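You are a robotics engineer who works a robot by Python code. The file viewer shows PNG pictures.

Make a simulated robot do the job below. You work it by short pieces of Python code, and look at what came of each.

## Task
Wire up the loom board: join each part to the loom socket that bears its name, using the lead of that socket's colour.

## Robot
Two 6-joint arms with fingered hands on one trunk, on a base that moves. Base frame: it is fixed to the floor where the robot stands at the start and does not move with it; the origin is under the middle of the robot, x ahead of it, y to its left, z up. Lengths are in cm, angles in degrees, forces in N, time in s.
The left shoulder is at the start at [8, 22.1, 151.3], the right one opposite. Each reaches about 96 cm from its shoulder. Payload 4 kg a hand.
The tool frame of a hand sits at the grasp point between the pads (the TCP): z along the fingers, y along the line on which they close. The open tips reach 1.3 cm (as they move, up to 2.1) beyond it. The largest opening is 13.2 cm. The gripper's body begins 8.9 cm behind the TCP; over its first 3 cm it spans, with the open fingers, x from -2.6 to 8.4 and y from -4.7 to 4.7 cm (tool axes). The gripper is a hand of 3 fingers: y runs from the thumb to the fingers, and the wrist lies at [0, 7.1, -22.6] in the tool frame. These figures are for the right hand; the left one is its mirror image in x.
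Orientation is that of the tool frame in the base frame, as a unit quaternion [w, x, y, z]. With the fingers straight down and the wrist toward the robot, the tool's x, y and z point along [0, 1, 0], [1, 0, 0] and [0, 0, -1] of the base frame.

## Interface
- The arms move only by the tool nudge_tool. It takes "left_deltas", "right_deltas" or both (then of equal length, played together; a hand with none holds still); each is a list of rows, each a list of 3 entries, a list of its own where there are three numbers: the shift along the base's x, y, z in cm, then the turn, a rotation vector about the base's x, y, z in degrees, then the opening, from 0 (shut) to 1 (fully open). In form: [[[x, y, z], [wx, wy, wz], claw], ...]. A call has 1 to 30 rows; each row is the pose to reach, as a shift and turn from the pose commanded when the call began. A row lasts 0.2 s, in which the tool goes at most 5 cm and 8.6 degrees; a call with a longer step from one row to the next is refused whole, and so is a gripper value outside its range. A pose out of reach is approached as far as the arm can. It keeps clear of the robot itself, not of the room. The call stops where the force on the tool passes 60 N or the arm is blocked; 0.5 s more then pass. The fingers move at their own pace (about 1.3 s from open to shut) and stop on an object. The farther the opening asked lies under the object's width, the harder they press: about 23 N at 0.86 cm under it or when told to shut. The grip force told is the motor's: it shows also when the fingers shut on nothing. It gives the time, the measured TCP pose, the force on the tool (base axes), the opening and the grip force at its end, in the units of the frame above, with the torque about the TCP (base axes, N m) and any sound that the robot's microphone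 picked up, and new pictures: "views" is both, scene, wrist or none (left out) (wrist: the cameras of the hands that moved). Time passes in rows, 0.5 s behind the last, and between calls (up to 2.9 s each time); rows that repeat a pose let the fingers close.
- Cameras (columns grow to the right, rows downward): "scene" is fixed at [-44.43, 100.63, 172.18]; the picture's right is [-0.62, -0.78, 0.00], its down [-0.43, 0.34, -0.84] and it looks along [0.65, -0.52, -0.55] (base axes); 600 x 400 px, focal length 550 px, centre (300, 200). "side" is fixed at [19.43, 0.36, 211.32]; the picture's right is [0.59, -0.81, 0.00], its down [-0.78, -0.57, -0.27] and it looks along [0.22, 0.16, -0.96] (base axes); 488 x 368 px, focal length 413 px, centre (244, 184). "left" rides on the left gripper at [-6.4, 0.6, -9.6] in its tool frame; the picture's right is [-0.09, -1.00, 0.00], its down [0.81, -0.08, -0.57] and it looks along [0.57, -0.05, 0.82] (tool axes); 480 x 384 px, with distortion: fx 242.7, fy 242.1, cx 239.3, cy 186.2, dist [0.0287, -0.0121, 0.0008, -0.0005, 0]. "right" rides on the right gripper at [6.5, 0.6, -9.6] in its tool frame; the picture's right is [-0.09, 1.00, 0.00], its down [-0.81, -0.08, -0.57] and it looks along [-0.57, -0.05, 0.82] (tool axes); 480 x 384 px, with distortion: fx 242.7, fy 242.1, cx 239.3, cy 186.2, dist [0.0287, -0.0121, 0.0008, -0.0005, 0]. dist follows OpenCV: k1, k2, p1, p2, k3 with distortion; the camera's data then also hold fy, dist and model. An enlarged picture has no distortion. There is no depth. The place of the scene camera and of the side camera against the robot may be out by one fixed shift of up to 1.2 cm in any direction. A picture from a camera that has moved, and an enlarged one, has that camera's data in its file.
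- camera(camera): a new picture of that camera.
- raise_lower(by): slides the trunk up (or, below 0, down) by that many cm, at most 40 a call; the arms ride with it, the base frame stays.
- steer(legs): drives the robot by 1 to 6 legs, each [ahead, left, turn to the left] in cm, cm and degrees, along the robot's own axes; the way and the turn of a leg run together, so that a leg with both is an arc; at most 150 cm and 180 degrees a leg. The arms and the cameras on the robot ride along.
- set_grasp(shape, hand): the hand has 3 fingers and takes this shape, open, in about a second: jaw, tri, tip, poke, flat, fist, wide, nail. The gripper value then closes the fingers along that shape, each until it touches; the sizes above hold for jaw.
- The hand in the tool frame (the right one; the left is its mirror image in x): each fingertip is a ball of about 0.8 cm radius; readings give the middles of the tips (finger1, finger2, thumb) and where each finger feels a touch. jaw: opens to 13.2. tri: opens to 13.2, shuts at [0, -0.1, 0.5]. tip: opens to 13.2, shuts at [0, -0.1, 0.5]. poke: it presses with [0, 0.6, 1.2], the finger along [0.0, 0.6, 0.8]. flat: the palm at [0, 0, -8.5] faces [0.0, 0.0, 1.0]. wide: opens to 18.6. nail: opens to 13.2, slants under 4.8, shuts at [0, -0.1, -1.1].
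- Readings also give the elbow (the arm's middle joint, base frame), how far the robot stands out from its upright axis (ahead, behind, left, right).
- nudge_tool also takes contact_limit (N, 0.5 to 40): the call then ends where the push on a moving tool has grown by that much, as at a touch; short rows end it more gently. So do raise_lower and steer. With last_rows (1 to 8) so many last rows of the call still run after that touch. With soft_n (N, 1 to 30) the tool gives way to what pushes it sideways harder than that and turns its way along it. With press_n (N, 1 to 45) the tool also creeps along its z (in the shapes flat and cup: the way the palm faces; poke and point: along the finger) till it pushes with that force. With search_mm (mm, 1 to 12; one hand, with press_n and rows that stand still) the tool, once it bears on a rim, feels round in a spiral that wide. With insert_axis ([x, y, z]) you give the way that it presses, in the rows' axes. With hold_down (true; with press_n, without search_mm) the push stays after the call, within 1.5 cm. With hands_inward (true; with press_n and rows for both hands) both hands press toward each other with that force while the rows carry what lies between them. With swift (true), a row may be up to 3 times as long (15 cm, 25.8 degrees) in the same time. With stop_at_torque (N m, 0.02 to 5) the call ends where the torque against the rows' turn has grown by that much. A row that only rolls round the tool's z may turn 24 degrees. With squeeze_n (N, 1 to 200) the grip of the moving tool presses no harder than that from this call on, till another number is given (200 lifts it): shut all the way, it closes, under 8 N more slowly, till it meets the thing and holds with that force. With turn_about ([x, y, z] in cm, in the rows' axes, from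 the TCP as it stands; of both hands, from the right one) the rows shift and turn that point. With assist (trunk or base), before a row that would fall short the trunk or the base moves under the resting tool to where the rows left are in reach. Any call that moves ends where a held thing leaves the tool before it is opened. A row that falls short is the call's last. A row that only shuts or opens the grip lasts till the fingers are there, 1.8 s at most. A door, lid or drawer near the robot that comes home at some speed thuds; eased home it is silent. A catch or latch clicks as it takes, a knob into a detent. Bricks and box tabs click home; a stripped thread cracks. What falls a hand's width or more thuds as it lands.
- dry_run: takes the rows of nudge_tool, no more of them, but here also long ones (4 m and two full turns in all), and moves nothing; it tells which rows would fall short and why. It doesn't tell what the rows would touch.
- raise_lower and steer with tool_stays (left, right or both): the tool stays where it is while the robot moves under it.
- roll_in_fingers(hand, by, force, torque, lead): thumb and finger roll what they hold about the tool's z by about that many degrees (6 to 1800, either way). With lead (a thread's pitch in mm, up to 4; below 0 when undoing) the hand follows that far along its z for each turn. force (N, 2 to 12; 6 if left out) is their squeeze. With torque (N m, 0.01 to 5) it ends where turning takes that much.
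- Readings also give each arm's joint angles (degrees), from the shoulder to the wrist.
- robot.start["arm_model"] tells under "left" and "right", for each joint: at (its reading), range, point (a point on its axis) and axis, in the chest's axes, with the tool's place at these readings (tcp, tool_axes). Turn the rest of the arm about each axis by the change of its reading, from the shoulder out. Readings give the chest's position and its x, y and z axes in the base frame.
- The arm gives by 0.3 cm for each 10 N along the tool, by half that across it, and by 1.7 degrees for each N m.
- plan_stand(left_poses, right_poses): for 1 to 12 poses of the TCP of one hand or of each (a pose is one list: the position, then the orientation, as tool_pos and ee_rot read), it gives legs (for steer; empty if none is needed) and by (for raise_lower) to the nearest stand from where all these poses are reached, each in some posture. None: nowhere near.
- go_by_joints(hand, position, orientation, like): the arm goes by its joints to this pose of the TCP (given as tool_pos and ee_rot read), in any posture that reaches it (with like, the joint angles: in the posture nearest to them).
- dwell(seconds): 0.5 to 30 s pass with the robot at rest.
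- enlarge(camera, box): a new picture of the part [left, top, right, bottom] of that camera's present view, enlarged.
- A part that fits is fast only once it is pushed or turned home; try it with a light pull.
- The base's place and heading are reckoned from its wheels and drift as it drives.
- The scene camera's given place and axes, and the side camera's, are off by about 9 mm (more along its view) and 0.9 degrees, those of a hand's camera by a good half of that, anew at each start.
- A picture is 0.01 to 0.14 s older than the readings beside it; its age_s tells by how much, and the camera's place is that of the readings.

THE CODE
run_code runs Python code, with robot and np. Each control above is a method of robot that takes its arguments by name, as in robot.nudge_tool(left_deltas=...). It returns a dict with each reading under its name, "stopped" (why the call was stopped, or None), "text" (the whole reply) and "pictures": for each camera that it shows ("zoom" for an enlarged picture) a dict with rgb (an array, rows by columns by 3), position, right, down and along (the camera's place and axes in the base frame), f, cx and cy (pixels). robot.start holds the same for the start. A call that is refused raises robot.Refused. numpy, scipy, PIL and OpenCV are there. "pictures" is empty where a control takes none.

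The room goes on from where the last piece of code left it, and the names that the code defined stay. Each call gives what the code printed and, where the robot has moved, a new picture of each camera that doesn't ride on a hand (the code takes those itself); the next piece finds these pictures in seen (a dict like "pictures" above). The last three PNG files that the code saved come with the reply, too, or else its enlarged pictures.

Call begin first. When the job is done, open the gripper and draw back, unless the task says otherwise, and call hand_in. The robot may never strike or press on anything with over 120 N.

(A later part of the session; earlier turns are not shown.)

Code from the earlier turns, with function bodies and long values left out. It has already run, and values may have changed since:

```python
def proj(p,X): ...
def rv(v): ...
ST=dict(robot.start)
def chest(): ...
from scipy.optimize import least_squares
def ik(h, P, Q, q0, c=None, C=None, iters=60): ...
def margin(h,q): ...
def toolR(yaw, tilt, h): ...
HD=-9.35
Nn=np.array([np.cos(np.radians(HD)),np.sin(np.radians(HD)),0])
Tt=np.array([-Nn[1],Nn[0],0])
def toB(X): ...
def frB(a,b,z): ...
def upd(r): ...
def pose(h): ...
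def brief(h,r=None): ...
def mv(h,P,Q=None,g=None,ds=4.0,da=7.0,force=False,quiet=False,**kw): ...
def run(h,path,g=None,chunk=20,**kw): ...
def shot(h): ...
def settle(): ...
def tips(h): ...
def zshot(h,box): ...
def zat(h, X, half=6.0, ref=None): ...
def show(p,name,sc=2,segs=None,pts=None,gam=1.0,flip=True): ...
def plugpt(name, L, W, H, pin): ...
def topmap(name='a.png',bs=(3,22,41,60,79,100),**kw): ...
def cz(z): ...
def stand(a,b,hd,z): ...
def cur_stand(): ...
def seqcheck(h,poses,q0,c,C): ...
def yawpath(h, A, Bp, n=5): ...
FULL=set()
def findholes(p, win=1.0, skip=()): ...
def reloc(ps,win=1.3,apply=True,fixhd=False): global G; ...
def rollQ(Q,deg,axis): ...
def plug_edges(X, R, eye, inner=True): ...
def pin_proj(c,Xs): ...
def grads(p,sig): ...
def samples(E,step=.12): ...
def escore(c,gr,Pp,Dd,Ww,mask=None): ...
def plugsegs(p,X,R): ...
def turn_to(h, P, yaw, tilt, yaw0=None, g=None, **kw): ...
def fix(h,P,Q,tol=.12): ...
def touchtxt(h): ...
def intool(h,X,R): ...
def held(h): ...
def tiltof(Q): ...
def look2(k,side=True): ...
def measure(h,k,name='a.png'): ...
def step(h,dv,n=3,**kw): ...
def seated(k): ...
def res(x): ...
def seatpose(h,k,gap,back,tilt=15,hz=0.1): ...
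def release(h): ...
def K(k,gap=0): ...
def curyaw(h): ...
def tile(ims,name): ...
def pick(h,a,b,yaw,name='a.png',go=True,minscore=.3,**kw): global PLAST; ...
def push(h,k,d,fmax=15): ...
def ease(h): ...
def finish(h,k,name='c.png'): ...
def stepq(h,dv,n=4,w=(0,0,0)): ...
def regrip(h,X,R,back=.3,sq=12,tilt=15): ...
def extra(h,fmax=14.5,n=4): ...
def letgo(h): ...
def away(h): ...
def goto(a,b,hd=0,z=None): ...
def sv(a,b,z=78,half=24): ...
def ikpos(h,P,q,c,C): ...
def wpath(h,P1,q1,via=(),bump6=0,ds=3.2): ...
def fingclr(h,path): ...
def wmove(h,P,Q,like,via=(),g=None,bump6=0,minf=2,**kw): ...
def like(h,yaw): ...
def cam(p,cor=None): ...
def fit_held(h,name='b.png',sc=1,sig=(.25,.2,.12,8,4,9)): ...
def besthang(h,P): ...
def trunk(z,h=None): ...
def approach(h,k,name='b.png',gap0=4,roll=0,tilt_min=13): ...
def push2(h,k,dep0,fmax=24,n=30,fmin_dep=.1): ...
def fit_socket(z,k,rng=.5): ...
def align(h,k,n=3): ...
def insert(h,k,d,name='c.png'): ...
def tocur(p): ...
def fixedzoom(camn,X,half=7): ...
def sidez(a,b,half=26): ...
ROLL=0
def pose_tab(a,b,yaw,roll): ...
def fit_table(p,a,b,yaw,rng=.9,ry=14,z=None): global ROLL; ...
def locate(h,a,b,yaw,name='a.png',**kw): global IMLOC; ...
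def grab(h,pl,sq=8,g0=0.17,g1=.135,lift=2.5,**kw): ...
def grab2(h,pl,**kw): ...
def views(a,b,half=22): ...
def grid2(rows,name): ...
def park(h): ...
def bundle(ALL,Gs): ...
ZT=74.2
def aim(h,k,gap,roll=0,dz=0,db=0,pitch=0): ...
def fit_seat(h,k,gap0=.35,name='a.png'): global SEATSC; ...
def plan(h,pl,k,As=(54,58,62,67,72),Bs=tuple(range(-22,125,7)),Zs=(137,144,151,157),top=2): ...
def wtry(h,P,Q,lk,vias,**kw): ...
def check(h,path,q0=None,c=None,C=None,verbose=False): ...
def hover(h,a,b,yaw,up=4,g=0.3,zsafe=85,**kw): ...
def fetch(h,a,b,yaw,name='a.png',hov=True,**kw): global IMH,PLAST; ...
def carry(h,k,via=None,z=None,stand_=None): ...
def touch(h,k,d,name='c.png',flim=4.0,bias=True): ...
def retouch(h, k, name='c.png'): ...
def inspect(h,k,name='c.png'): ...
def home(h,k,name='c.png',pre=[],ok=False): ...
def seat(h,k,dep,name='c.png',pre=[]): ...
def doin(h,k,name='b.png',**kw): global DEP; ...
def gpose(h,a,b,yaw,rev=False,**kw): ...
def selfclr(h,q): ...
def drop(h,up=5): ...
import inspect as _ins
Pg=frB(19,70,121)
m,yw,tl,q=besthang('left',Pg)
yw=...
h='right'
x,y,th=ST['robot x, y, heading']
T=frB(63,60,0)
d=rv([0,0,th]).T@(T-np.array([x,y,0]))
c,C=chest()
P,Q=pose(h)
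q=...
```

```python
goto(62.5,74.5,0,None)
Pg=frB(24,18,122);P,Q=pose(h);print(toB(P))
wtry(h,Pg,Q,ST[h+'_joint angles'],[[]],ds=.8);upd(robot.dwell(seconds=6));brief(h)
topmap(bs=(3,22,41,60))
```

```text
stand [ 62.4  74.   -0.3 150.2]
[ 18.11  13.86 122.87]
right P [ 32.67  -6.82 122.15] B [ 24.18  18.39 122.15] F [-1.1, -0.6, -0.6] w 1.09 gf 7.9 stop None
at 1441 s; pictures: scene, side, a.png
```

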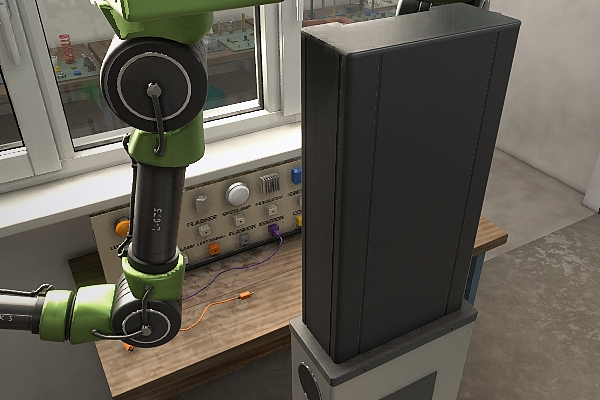

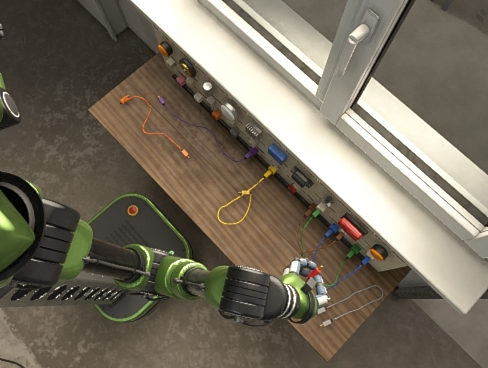

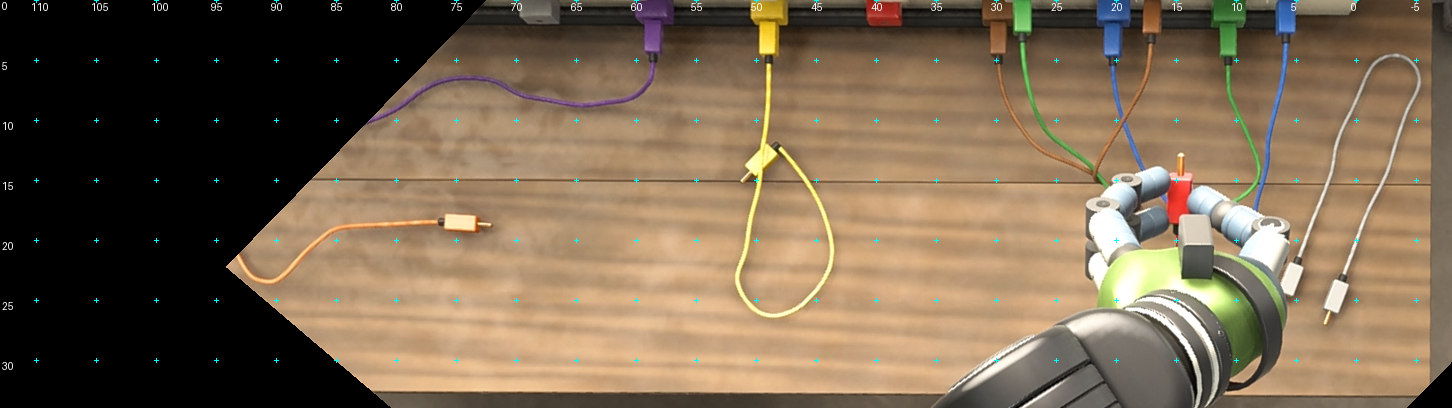

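```python
Bk=K('B6');P=frB(13,Bk[1],84);Q=toolR(HD,18,h)
wtry(h,P,Q,like(h,0),[[frB(23.5,21,115),frB(22,32,98)],[frB(22,22,114),frB(19,32,98)],[]],ds=1.6);settle();brief(h)
reloc([shot(h)],win=1.3,fixhd=False);reloc([shot(h)],win=.8,fixhd=True)
topmap(bs=(3,22,41,60))
```

```text
right P [46.37 11.7  84.07] B [13.19 38.64 84.07] F [0.1, 0.3, 0.7] w 1.09 gf 7.9 stop None
reloc [0.01 0.17 0.33 0.01] {'B6': 0.1, 'T6': 0.2}
reloc [0.   0.   0.   0.01] {'B6': 0.1, 'T6': 0.2}
at 1449 s; pictures: scene, side, a.png
```

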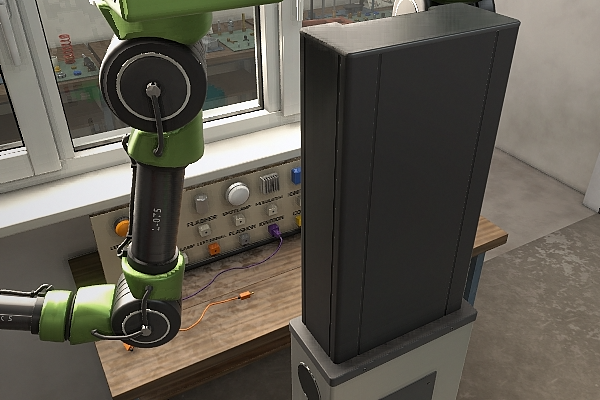

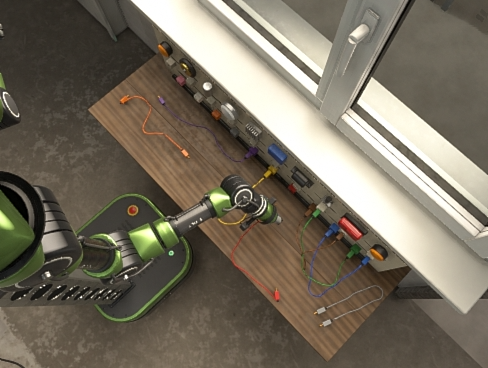

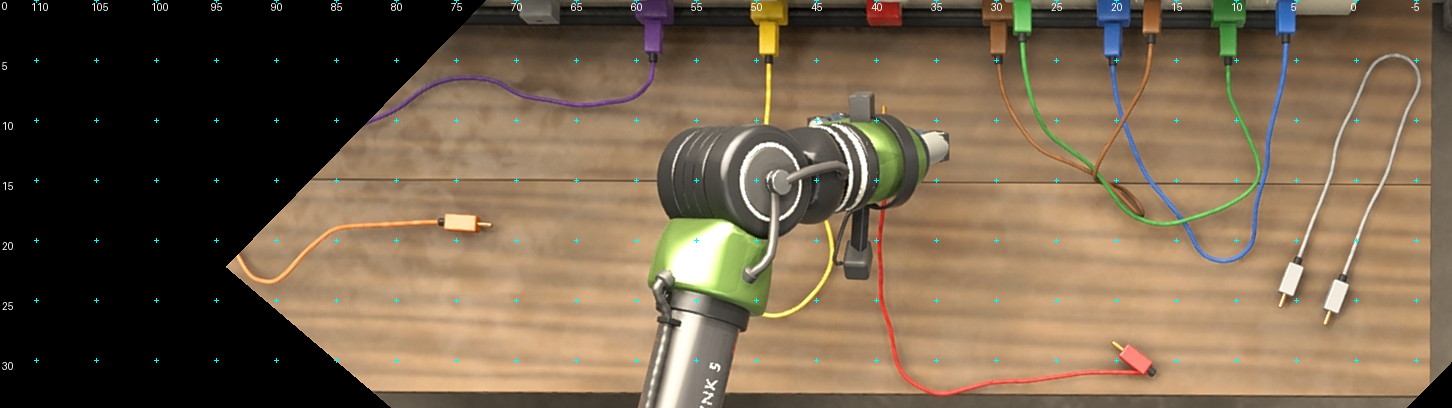

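```python
ok=doin(h,'B6');print(ok,FULL)
```

```text
held fit [-0.08 -0.02  0.01 -5.51  2.85  2.92] score 0.72 in tool [ 0.04 -0.1   0.89] axis [-0.98  0.03  0.18]
meas: gap 0.97 db 0.10 dz -0.04 yaw 0.0 pitch 1.7 | plug 0.69 ring 0.98 shift 0.06 0.02
meas: gap 0.66 db -0.09 dz 0.02 yaw 0.2 pitch 1.9 | plug 0.69 ring 0.98 shift 0.04 0.02
meas: gap 0.61 db -0.04 dz -0.09 yaw 0.0 pitch 2.9 | plug 0.70 ring 0.98 shift 0.05 0.02
meas: gap 0.63 db -0.03 dz 0.09 yaw -0.0 pitch 1.9 | plug 0.69 ring 0.98 shift -0.05 0.01
tilt 13.8 q [8.2, 12.4, 0.0, 62.6, -43.5, -63.6, -75.7]
touch -0.10:0.0 -0.08:-0.1 -0.04:2.8 -0.16:3.9 0.16:3.9 0.16:3.5 0.33:3.9 0.38:3.8 0.39:4.4 []
B6 0.48:7 0.50:10 0.51:13 0.51:15 Flat 0.9 0.6 T [0.02 0.08 0.08] NO SNAP
held fit [ 0.    0.01 -0.12  3.36  0.11  6.26] score 0.50 in tool [ 0.12 -0.1   0.93] axis [-0.97  0.13  0.22]
seat B6: gap 0.56 roll -11 pitch -2.6 yaw 1.3 shift -0.00 -0.12 scores [0.63 0.77]
regrip err [ 0.23  0.08 -0.06] F [-0.32, 1.25, 0.18] w 0.91
['right_fingertips: [[1.19, 1.11, 0.48], [-1.16, 1.33, 0.48], [0.01, -1.2, 0.31]]', 'right_touch: [[0.77, 0.61, 0.61], [-1.14, 0.73, 0.49], [-0.05, -0.62, 0.38]]']
B6 0.69:3 0.85:4 0.73:7 0.74:8 0.98:10 1.23:8['heard: snap'] Flat 0.5 -0.5 T [-0.02  0.03  0.01] SNAP
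extra 0.05:8 0.07:12
seat B6: gap 0.07 roll -19 pitch -3.8 yaw 0.6 shift 0.09 0.04 scores [0.62 0.74]
True {'B5', 'T8', 'B7', 'B4', 'B8', 'T9', 'B6', 'B9', 'T7'}
at 1498 s; pictures: scene, side, b.png
```

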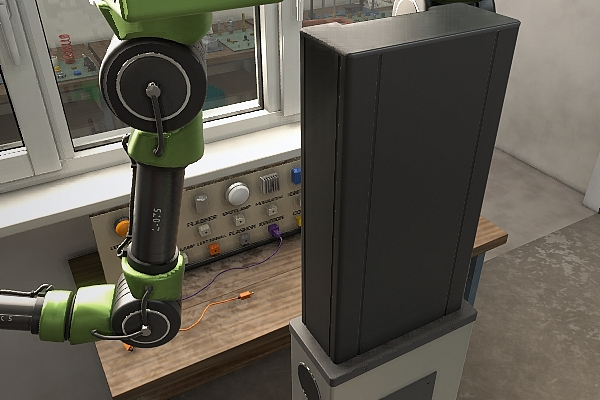

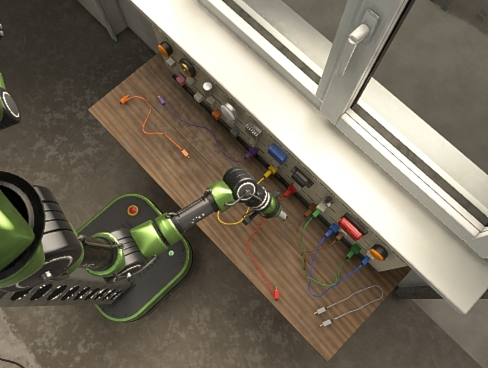

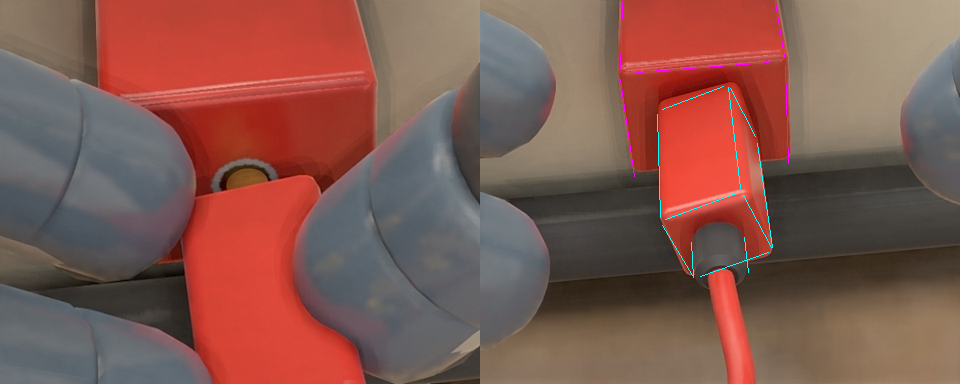

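```python
mv(h,frB(13,49,86),toolR(HD,10,h));settle()
z=zat(h,frB(13.5,49.3,ZT+.6),9)
a_,b_,y_=fit_table(z,13.5,49.0,135,rng=1.1,ry=18)
im1=show(z,None,1,segs=plugsegs(z,*pose_tab(a_,b_,y_,ROLL)),gam=.8)
im2=show(shot(h),None,1,gam=.8)
tile([im1,im2],'a.png')
for hh in('left','right'):
    o=plan(hh,(a_,b_,y_),'T6')
```

```text
right P [48.47 22.59 86.3 ] B [12.75 49.36 86.3 ] F [-0.2, 0.1, -0.3] w 3.91 gf 0.1 stop None
plug a 13.40 b 49.29 yaw 136.1 roll 0 score 0.68
left T6 (15, (62, 41, 0, 151), [-15.0, 30.0, 0.0, 27.0, 27.0, -82.0, 54.0], [-36.0, 32.0, 0.0, 44.0, -38.0, -93.0, -45.0])
left T6 (16, (54, 41, 0, 157), [-18.0, 21.0, 0.0, 29.0, 29.0, -75.0, 53.0], [-42.0, 22.0, 0.0, 48.0, -36.0, -92.0, -38.0])
at 1499 s; pictures: scene, side, a.png
```

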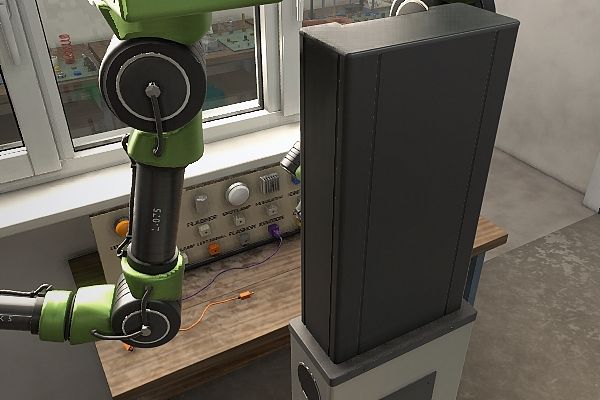

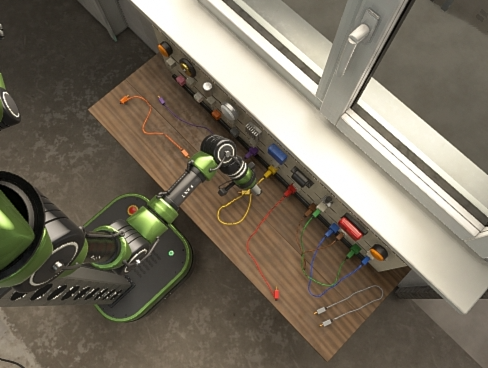

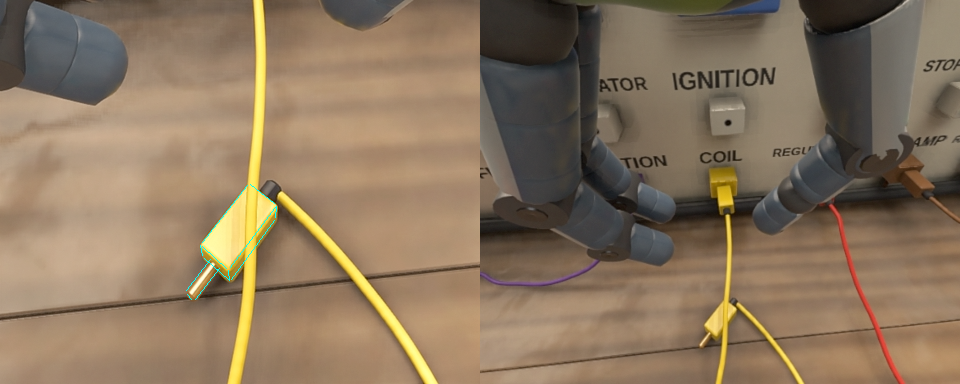

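```python
def backp(p,u,v,zz,flip=True,sc=1):
    c=cam(p) if 'h' in p else p;H,W=p['rgb'].shape[:2]
    u=(u+.5)/sc-.5;v=(v+.5)/sc-.5
    if flip:u,v=W-1-u,H-1-v
    X=frB(15,50,zz)
    def f(x):
        return np.array(proj(c,np.array([x[0],x[1],zz])))-[u,v]
    d=np.array(c['along'])+np.array(c['right'])*(u-c['cx'])/c['f']+np.array(c['down'])*(v-c['cy'])/c['f'];X=np.array(c['position'])+d*(zz-c['position'][2])/d[2]
    s=least_squares(f,X[:2]);return toB(np.r_[s.x,zz])
for uv in[(283,197),(320,240),(350,278),(385,330),(420,380),(240,370)]: print(uv,backp(z,*uv,ZT+.2).round(2))
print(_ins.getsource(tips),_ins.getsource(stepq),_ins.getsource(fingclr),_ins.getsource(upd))
r=upd(robot.set_grasp(shape='tip',hand='right'));print(r['text'])
```

```text
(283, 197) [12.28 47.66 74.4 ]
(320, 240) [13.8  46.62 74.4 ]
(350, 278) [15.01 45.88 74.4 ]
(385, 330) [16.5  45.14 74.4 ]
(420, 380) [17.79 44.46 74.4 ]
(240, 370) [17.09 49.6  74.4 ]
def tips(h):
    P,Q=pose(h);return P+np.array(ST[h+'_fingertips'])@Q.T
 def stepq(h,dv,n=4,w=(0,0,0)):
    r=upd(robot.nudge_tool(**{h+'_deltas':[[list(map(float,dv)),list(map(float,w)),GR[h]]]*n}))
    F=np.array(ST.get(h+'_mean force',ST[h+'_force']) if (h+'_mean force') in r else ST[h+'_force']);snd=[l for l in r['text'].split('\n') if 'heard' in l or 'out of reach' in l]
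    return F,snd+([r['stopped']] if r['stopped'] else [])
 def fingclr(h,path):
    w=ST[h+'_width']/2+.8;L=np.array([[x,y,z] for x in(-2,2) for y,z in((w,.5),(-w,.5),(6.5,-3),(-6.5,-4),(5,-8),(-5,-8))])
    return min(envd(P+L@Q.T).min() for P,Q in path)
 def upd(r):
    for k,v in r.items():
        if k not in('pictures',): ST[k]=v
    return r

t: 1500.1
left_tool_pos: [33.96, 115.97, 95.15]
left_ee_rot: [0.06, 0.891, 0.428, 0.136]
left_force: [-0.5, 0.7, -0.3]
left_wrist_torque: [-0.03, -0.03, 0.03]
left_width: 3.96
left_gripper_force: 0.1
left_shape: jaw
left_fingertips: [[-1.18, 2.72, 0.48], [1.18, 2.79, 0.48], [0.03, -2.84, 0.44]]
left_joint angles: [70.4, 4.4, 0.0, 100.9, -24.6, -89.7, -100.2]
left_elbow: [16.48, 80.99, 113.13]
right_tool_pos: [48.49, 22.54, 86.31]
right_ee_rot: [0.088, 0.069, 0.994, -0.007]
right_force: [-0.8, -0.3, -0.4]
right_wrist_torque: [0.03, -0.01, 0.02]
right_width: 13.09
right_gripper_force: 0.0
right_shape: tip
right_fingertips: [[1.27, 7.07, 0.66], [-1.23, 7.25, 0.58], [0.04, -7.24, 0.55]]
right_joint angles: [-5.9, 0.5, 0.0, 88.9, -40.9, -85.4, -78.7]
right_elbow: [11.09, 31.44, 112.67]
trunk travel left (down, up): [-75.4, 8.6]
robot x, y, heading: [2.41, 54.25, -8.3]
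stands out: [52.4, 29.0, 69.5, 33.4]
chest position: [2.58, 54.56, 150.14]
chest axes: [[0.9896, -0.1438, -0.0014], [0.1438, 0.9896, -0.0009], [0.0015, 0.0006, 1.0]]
at 1500 s; pictures: scene, side
```

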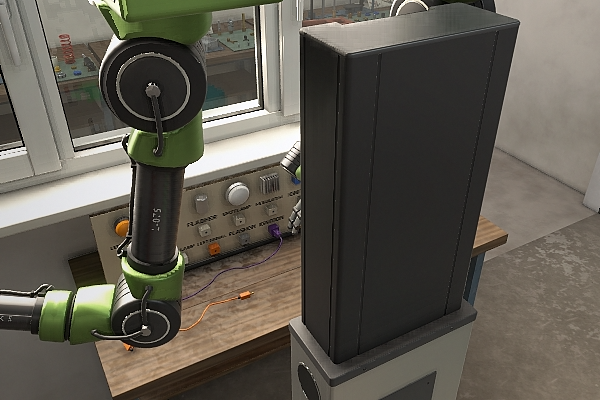

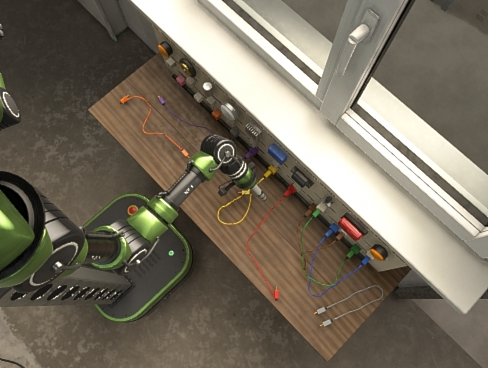

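```python
for g in(0,.12):
    run(h,[pose(h)]*3,g,squeeze_n=8);settle();print(g,ST[h+'_width'],ST[h+'_fingertips'])
Qc=toolR(HD+28,0,h);Pc=frB(16.3,45.25,ZT+.8+.5)
mv(h,Pc+[0,0,3],Qc);settle();print(toB(tips(h)))
z=zat(h,frB(16.3,45.25,ZT+.2),6)
show(z,'a.png',2,pts=[frB(16.3,45.25,ZT+.2)]+[t-[0,0,t[2]-ZT] for t in tips(h)],gam=.8);
```

```text
0 0.0 [[1.18, 0.45, 0.41], [-1.2, 0.45, 0.37], [-0.02, -0.19, 0.39]]
0.12 1.57 [[1.12, 1.64, 0.52], [-1.18, 1.56, 0.47], [-0.04, -1.68, 0.43]]
right P [44.51 18.91 78.45] B [16.16 45.17 78.45] F [-0.9, -0.2, -0.1] w 1.57 gf 0.0 stop None
[[17.96 46.11 77.91]
 [15.89 47.11 77.95]
 [15.38 43.72 77.99]]
at 1510 s; pictures: scene, side, a.png
```

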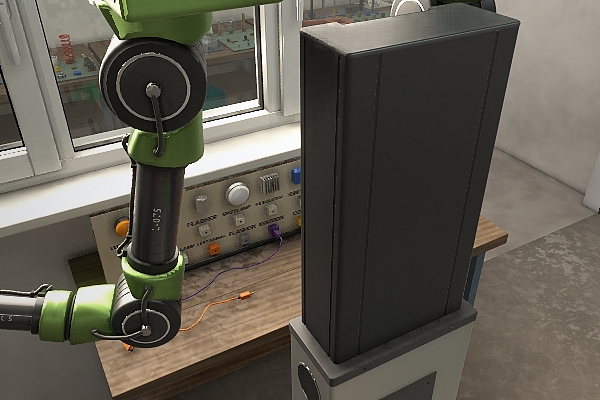

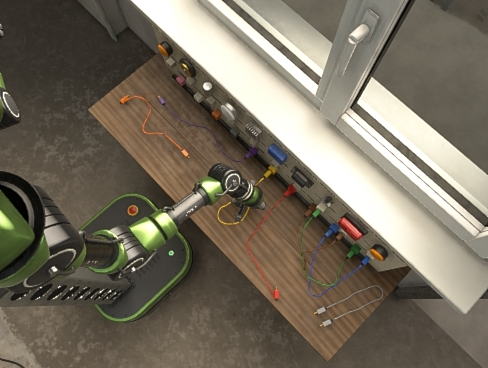

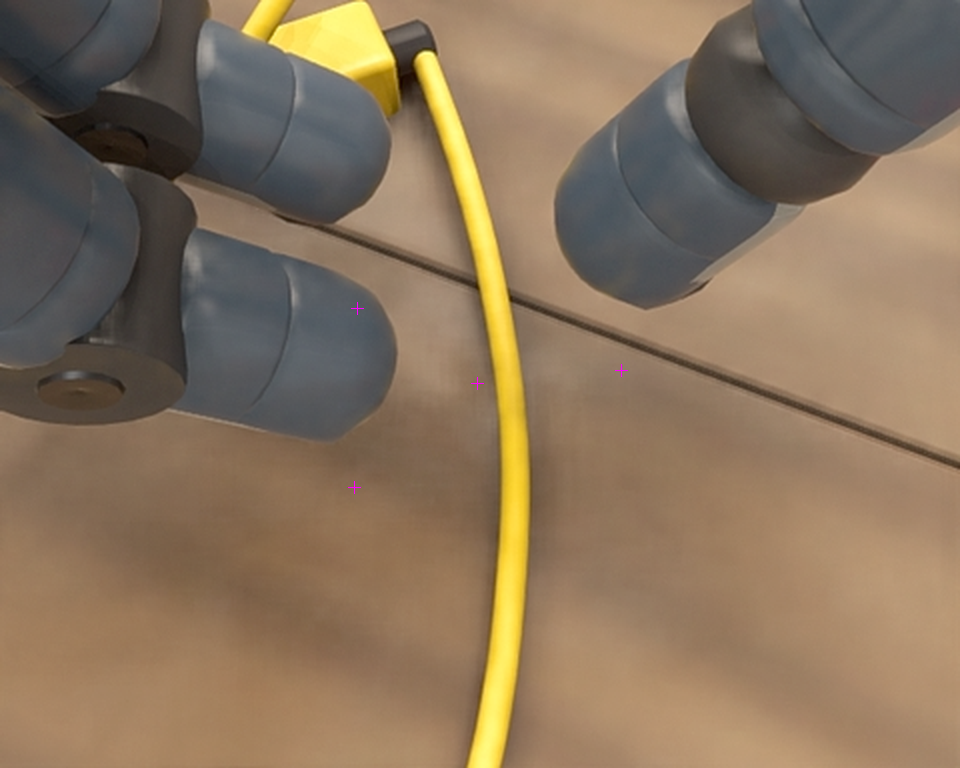

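```python
Pc=frB(16.3,45.05,ZT+.8+.5)
mv(h,Pc+[0,0,.5],Qc,ds=.6,force=True,quiet=True);settle()
for i in range(8):
    F,s=stepq(h,[0,0,-.1])
    if F[2]>1.2:break
print(F,tips(h)[:,2]-ZT)
run(h,[pose(h)]*3,0,squeeze_n=6);settle();print(ST[h+'_width'],ST[h+'_mean force'],tips(h)[:,2]-ZT);touchtxt(h)
im0=show(zat(h,frB(16.3,45.25,ZT+.2),6),None,1,gam=.8)
P,Q=pose(h);mv(h,P+[0,0,.15]-Nn*7-Tt*.5,Q,ds=.6,contact_limit=4,force=True);settle()
im1=show(shot(h),None,1,gam=.8);tile([im0,im1],'a.png')
```

```text
[0.61 0.09 2.1 ] [0.83 0.88 0.92]
0.0 [-0.46, 0.34, 1.33] [0.71 0.63 0.87]
['right_fingertips: [[1.19, 0.32, 0.48], [-1.23, 0.4, 0.56], [0.04, -0.45, 0.32]]']
right P [37.33 19.05 75.46] B [23.29 44.31 75.46] F [0.9, -0.5, 0.4] w 0.0 gf 6.3 stop None
at 1524 s; pictures: scene, side, a.png
```

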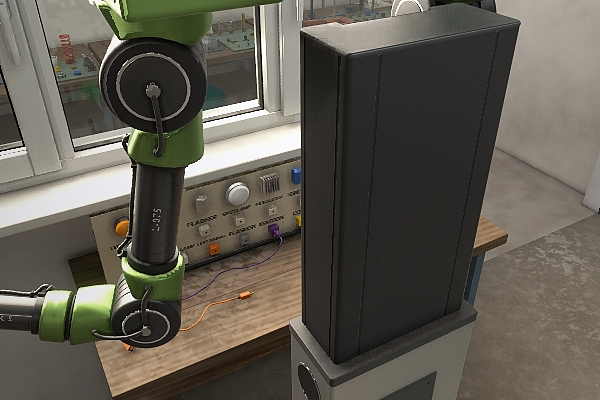

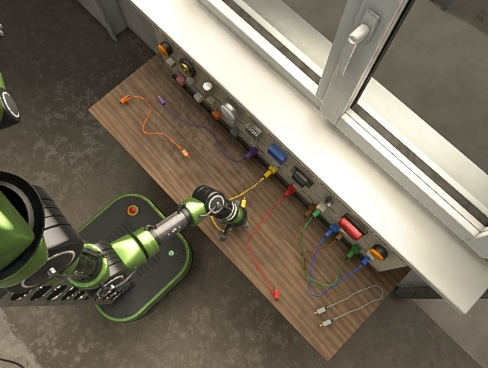

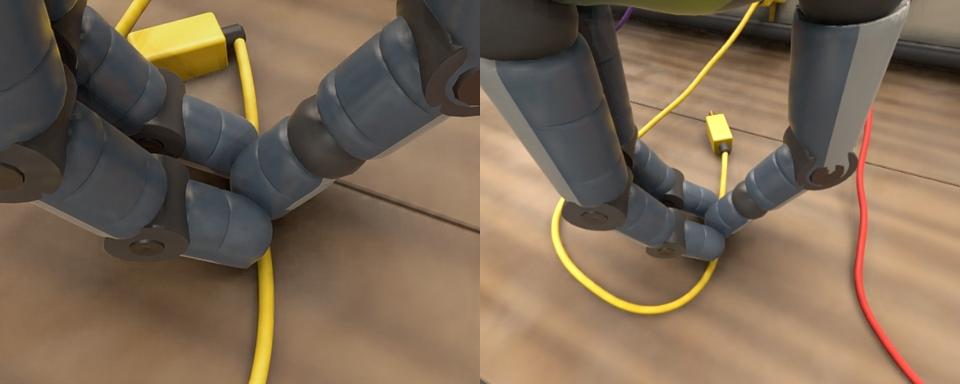

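```python
p=shot(h);c1=backp(p,238,133,ZT+1.2);c2=backp(p,231,113,ZT+.7);print(c1,c2)
run(h,[pose(h)]*2,0.15);P,Q=pose(h);mv(h,P+[0,0,6],ds=1,force=True,quiet=True)
upd(robot.set_grasp(shape='jaw',hand='right'));run(h,[pose(h)]*2,0.3);settle()
yw=np.degrees(np.arctan2(c2[1]-c1[1],-(c2[0]-c1[0])));print(yw)
hover(h,c1[0],c1[1],yw)
pl=locate(h,c1[0],c1[1],yw,rng=1.1,ry=25);print(pl)
```

```text
[17.36 46.6  75.4 ] [15.01 48.16 74.9 ]
33.49375142447026
plug a 16.47 b 45.68 yaw 61.4 roll -26 score 0.27
(np.float64(16.47062712334214), np.float64(45.67597851400406), np.float64(61.412015105412365))
at 1534 s; pictures: scene, side, a.png
```

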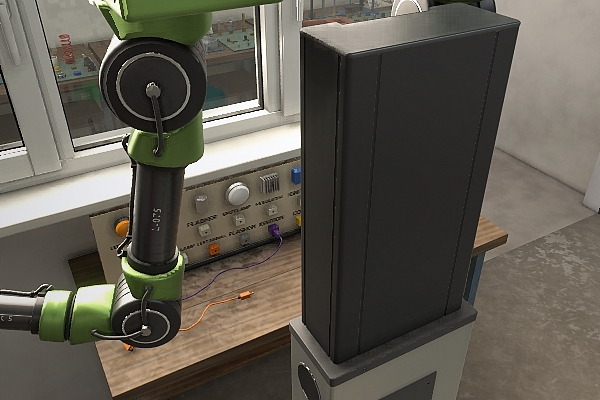

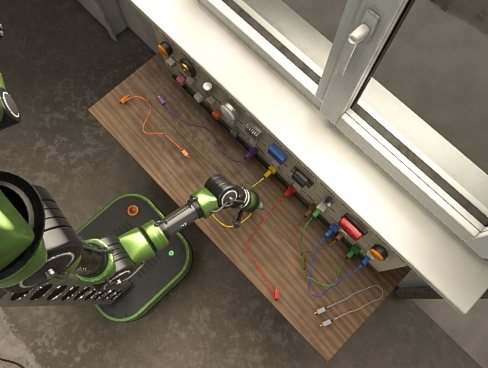

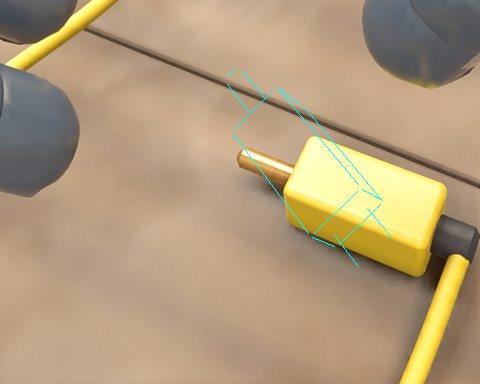

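```python
z=zat(h,frB(17.36,46.6,ZT+.6),4.5)
c1=backp(z,368,190,ZT+1.22);c2=backp(z,243,158,ZT+.62);yw=np.degrees(np.arctan2(c2[1]-c1[1],-(c2[0]-c1[0])));print(c1,c2,yw)
pl=locate(h,c1[0],c1[1],yw,rng=.8,ry=15)
P,Q=gpose(h,*pl);q,e=ik(h,P,Q,like(h,pl[2]));print(q.round(0),e,margin(h,q).round(0))
P=frB(7,K('T6')[1],87);q,e=ik(h,P,toolR(HD,14,h),like(h,0));print(q.round(0),e,margin(h,q).round(0))
```

```text
[16.64 44.41 75.42] [16.74 46.85 74.82] 92.47403092635095
plug a 16.61 b 44.45 yaw 92.2 roll 0 score 0.82
[  19.    1.    0.   71.   27.  -44. -213.] 0.0015472276398379612 [ 88.  67.  69. 137.  71. -41.]
[ 10.   9.   0.  79. -39. -71. -88.] 0.005991672336116195 [ 97.  75.  68. 125.  44.  84.]
at 1534 s; pictures: a.png
```

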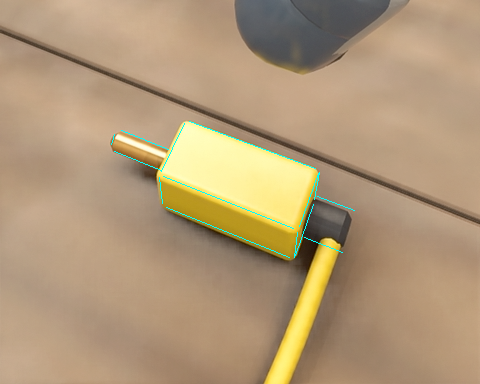

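```python
P,Q=pose(h);mv(h,frB(19,44.5,83),Q,quiet=True,force=True)
Pg,Qg=gpose(h,16.61,44.45,92.2)
wtry(h,Pg+[0,0,4],Qg,like(h,-268),[[frB(20,44.5,84),frB(19,44.5,83)]],g=.3);fix(h,Pg+[0,0,4],Qg,.3);settle();print(ST[h+'_joint angles'])
ok=fetch(h,16.61,44.45,92.2,hov=False)
```

```text
[19.1, -2.6, 0.0, 82.3, 23.9, -50.5, 151.2]
plug a 16.54 b 44.50 yaw 92.0 roll 0 score 0.78
plug a 16.64 b 44.50 yaw 92.0 roll 0 score 0.81
tips over table [0.97 1.31 0.97] err(tool) [ 0.   -0.14 -0.1 ] F [0.35 0.52 3.21]
F [0.55, -0.16, 1.84] w 1.11
w 1.11 gf 7.9
['right_fingertips: [[1.24, 1.12, 0.46], [-1.21, 1.24, 0.51], [0.0, -1.39, 0.28]]', 'right_touch: [[1.08, 0.5, 0.38], [-1.09, 0.57, 0.55], [-0.06, -0.79, 0.45]]']
held fit [-0.38 -0.15 -0.02  1.85  2.76  0.75] score 0.75 in tool [ 0.31 -0.14  0.58] axis [-0.98  0.01  0.19]
GOOD
at 1559 s; pictures: scene, side, a.png
```

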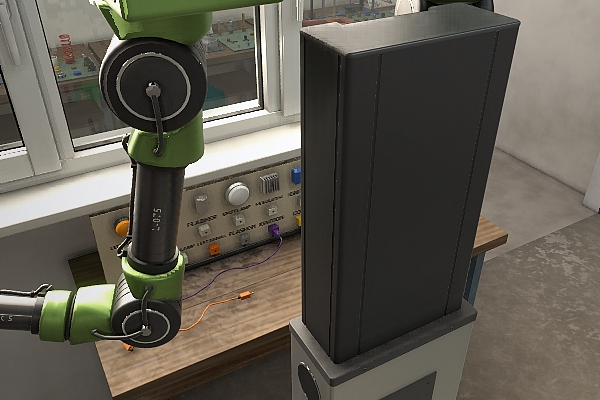

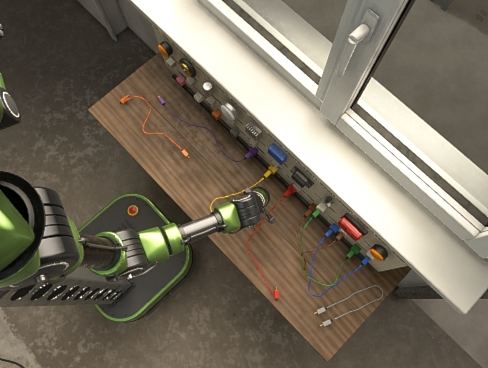

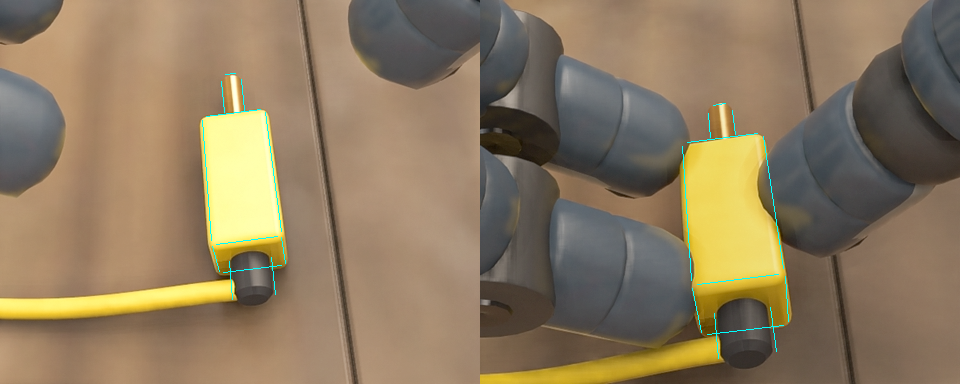

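```python
P,Q=pose(h);mv(h,P-[0,0,1.7],ds=.4,contact_limit=4,force=True,quiet=True);drop(h,up=3.5)
ok=fetch(h,16.61,44.45,92.2,hov=False,back=.22)
```

```text
plug a 16.73 b 44.04 yaw 92.1 roll 0 score 0.77
plug a 16.81 b 44.06 yaw 92.1 roll 0 score 0.80
tips over table [1.03 1.32 0.98] err(tool) [-0.   -0.07 -0.09] F [ 0.75 -0.14  2.37]
F [-0.9, -0.13, 3.19] w 0.94
w 0.93 gf 7.9
['right_fingertips: [[1.19, 1.33, 0.46], [-1.25, 1.44, 0.56], [-0.07, -1.24, 0.46]]', 'right_touch: [[1.04, 0.74, 0.44], [-1.03, 0.81, 0.65], [-0.01, -0.48, 0.39]]']
held fit [-0.04  0.04  0.04  2.24  7.95  0.59] score 0.71 in tool [-0.1   0.08  0.93] axis [-0.96  0.    0.27]
GOOD
at 1573 s; pictures: scene, side, a.png
```

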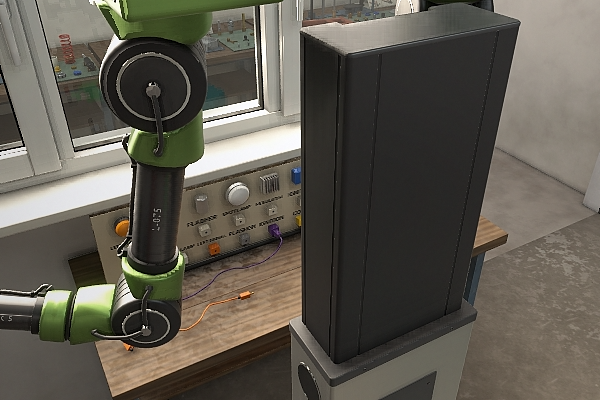

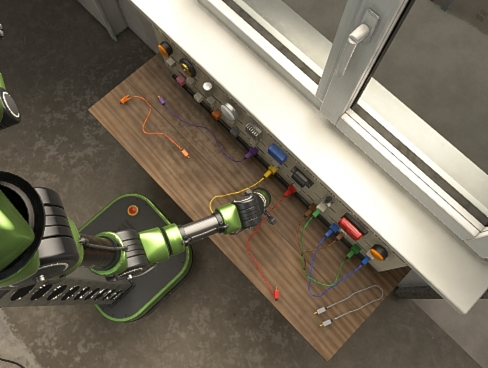

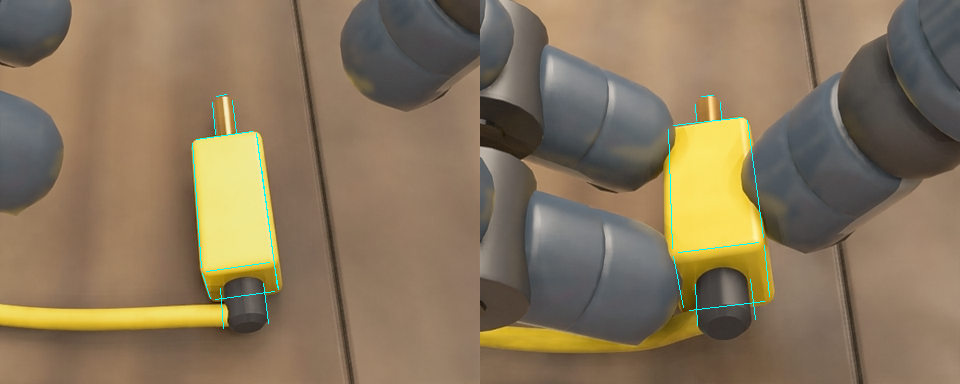

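```python
P,Q=pose(h);mv(h,frB(19,44,86),Q,ds=1.5,quiet=True,force=True)
Bk=K('T6');P=frB(13,Bk[1],87.2);Q=toolR(HD,18,h)
wtry(h,P,Q,like(h,0),[[frB(20,44,88),frB(19,43,88),frB(17,41,88)]],ds=2);settle();brief(h)
reloc([shot(h)],win=1.0,fixhd=True)
im=fit_held(h,None);tile([show(shot(h),None,1,gam=.8),im],'a.png')
```

```text
right P [46.82 11.04 87.15] B [12.78 37.7  87.15] F [0.0, 0.0, 0.1] w 0.86 gf 7.9 stop None
reloc [-0.   -0.04  0.06 -0.  ] {'T6': 0.0}
held fit [-0.06  0.01  0.04 -2.11  1.31 -0.1 ] score 0.72 in tool [-0.05  0.09  0.88] axis [-0.96 -0.    0.29]
at 1588 s; pictures: scene, side, a.png
```

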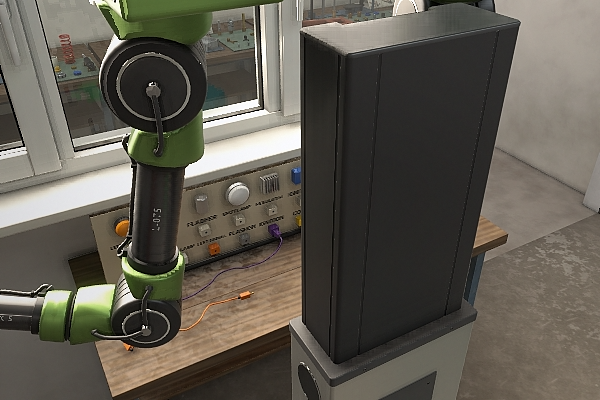

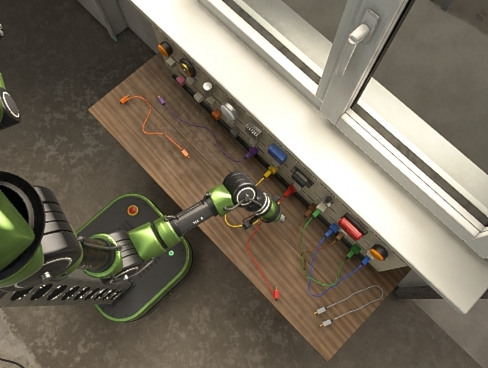

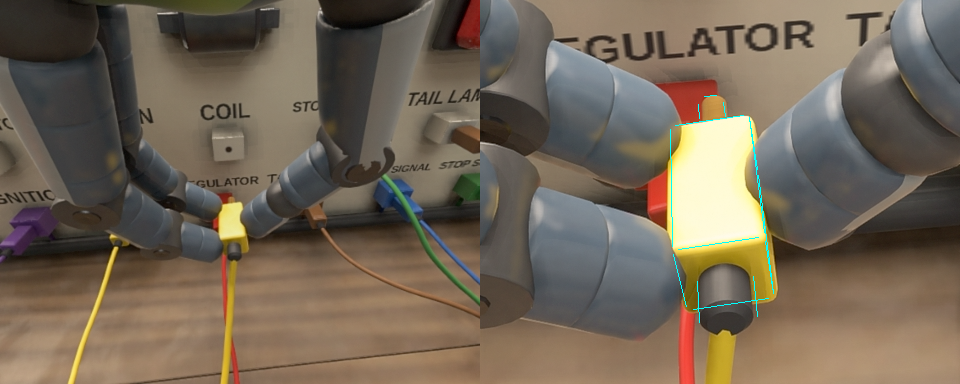

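```python
ok=doin(h,'T6');print(ok,FULL)
```

```text
held fit [-0.03 -0.01  0.03 -0.54 -0.13 -0.24] score 0.72 in tool [-0.03  0.09  0.83] axis [-0.96 -0.01  0.29]
meas: gap 1.39 db -0.01 dz 0.26 yaw -0.3 pitch -1.4 | plug 0.66 ring 0.99 shift -0.14 -0.01
meas: gap 0.43 db -0.02 dz 0.06 yaw 0.2 pitch 1.1 | plug 0.71 ring 0.98 shift 0.03 -0.00
tilt 18.3 q [11.0, 6.5, 0.0, 81.8, -38.6, -66.9, -86.6]
touch -0.11:0.0 0.03:0.3 0.10:0.1 0.10:0.8 0.14:1.1 0.29:2.6 0.33:3.4 0.46:3.9 0.79:3.4 []
T6 0.62:5 0.78:7 0.80:9 0.81:13 0.82:16 Flat 1.0 2.6 T [0.04 0.09 0.12] NO SNAP
held fit [-0.1   0.08 -0.12 -2.52  8.56  2.6 ] score 0.65 in tool [0.1  0.15 0.95] axis [-0.9   0.02  0.44]
seat T6: gap 0.44 roll -9 pitch -2.4 yaw -0.2 shift 0.00 -0.09 scores [0.76 0.3 ]
regrip err [ 0.23  0.08 -0.14] F [-0.28, 0.42, -0.21] w 0.79
['right_fingertips: [[1.16, 1.15, 0.55], [-1.24, 1.26, 0.55], [0.0, -1.32, 0.36]]', 'right_touch: [[0.84, 0.59, 0.65], [-1.21, 0.58, 0.51], [-0.02, -0.6, 0.4]]']
T6 0.83:4 0.97:7 1.01:8 1.20:10 1.29:9['heard: snap'] Flat 0.6 0.3 T [-0.04  0.07  0.03] SNAP
extra 0.02:11 0.04:13
seat T6: gap 0.03 roll -15 pitch -0.3 yaw -0.2 shift -0.04 -0.07 scores [0.7  0.31]
True {'B5', 'T8', 'T6', 'B7', 'B4', 'B8', 'T9', 'B6', 'B9', 'T7'}
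at 1632 s; pictures: scene, side, b.png
```

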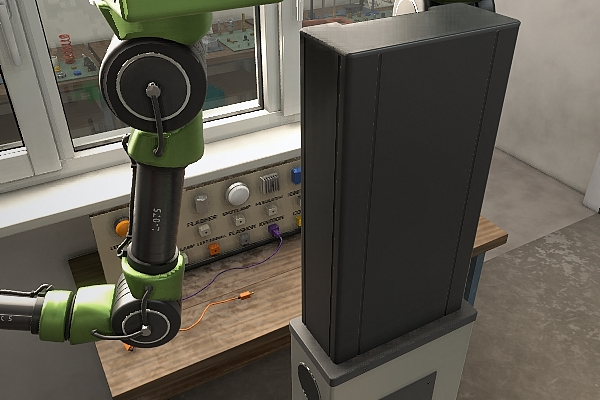

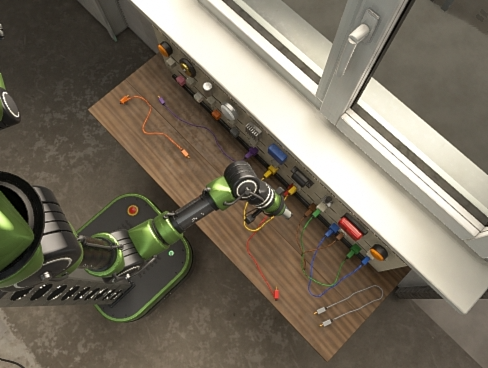

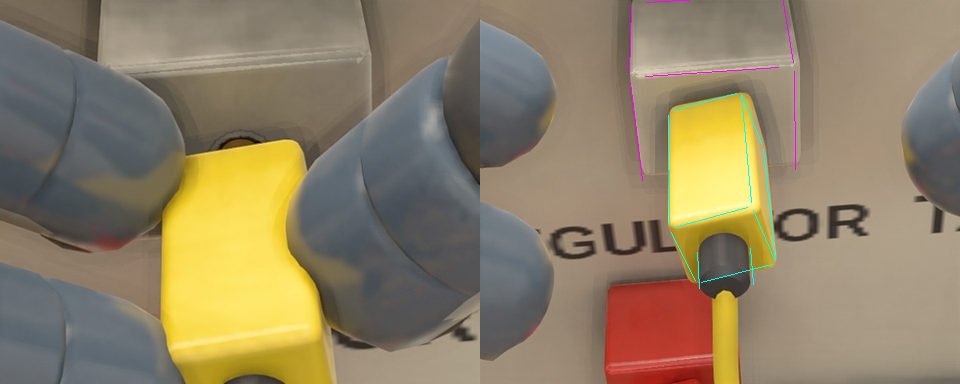

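```python
park(h)
topmap(bs=(3,22,41,60,79,100))
for hh in('left','right'):
    o=plan(hh,(11,95.2,80),'T5')
```

```text
Traceback (most recent call last):
  File "code160", line 1, in <module>
    park(h)
    ~~~~^^^
  File "code97", line 12, in park
    raise RuntimeError(f'no park path {ck} {fc}')
RuntimeError: no park path {'ok': np.True_, 'err': np.float64(0.0007204940758914819), 'margin': np.float64(9.999229747470181), 'arm': np.float64(10.631871358921348), 'body': np.float64(11.683857603202556), 'q': array([ 69.99,   5.  ,   0.  , 100.  , -25.  , -90.  , -99.99]), 'jump': np.float64(4.349753353515126), 'self': np.float64(3.746074233483606)} 8.131031047826141
at 1632 s; pictures: none, as the robot has not moved
```

```python
def park2(h):
    try: park(h);return
    except RuntimeError as e: pass
    B=toB(pose(h)[0]);s=1 if h=='right' else -1;bb=cur_stand()[1]-s*48
    wtry(h,frB(24,bb,97),toolR(HD-s*10,35,h),like(h,-s*10),[[frB(max(B[0],17),B[1],max(B[2],93))],[]],g=.3);park(h)
park2(h)
topmap(bs=(3,22,41,60,79,100))
for hh in('left','right'):
    o=plan(hh,(11,95.2,80),'T5')
```

```text
left T5 (11, (58, 55, 0, 151), [18.0, 22.0, 0.0, 41.0, -21.0, -92.0, -20.0], [-42.0, 30.0, 0.0, 46.0, -37.0, -97.0, -41.0])
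left T5 (12, (54, 41, 0, 151), [35.0, 31.0, 0.0, 25.0, -29.0, -80.0, -30.0], [-32.0, 8.0, 0.0, 79.0, -40.0, -99.0, -56.0])
right T5 (24, (62, 83, 0, 137), [-40.0, 18.0, 0.0, 71.0, -25.0, -63.0, -120.0], [8.0, 12.0, 0.0, 98.0, -38.0, -90.0, -100.0])
right T5 (29, (62, 83, 0, 144), [-40.0, 22.0, 0.0, 54.0, -29.0, -51.0, -113.0], [8.0, 10.0, 0.0, 88.0, -38.0, -81.0, -93.0])
at 1636 s; pictures: scene, side, a.png
```

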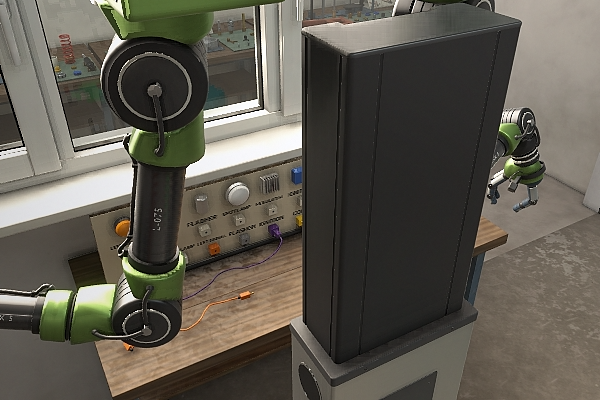

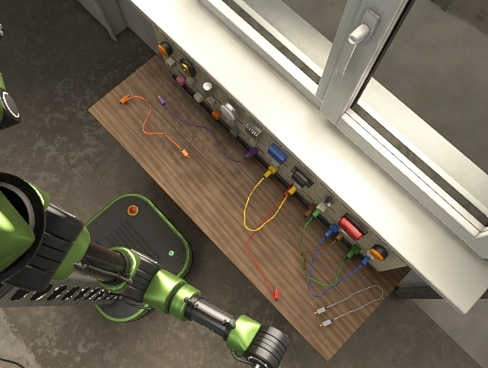

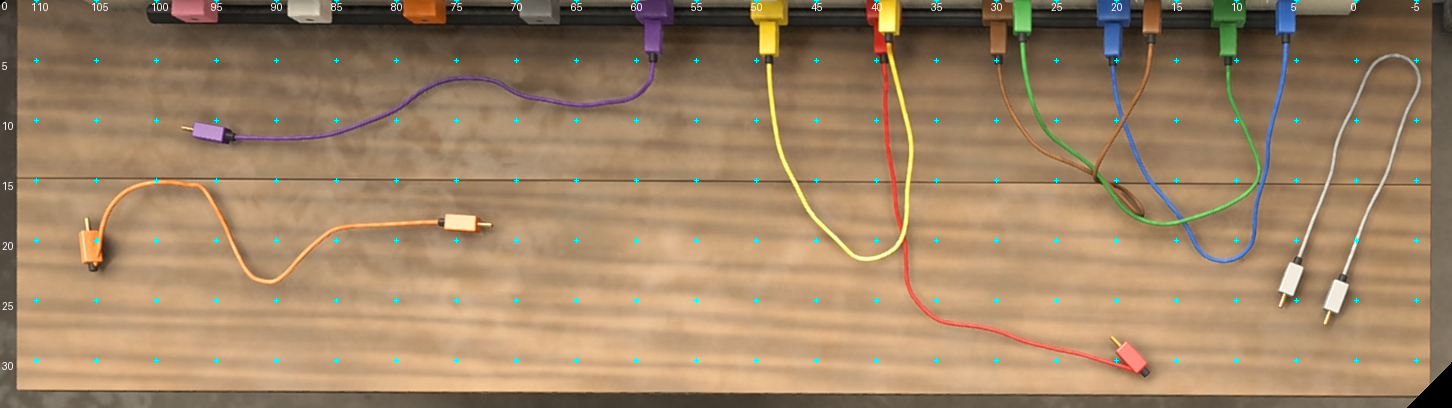

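```python
goto(62.5,84,0,144);h='right'
wtry(h,frB(16,70,86),toolR(HD,18,h),like(h,0),[[frB(22,50,92)],[]],g=.3);settle()
reloc([shot(h)],win=1.3)
ok=fetch(h,11,95.2,80)
```

```text
stand [ 62.5  84.   -0.1 144. ]
reloc [ 0.07 -0.27  0.09 -0.03] {'B3': 0.2, 'T2': 0.4, 'T3': 0.1}
plug a 11.23 b 94.75 yaw 79.9 roll 0 score 0.74
plug a 11.27 b 94.78 yaw 80.6 roll 0 score 0.75
tips over table [0.75 1.14 0.82] err(tool) [ 0.01 -0.09  0.03] F [ 0.23 -0.7   3.59]
F [0.96, -0.23, 2.74] w 0.88
w 0.87 gf 7.8
['right_fingertips: [[1.21, 1.23, 0.54], [-1.26, 1.19, 0.5], [0.04, -1.38, 0.38]]', 'right_touch: [[1.24, 0.6, 0.49], [-1.11, 0.55, 0.55], [0.02, -0.83, 0.32]]']
held fit [ 0.06 -0.17 -0.05  3.15  1.84 -0.08] score 0.63 in tool [-0.06 -0.1   0.82] axis [-0.99 -0.01  0.17]
GOOD
at 1659 s; pictures: scene, side, a.png
```

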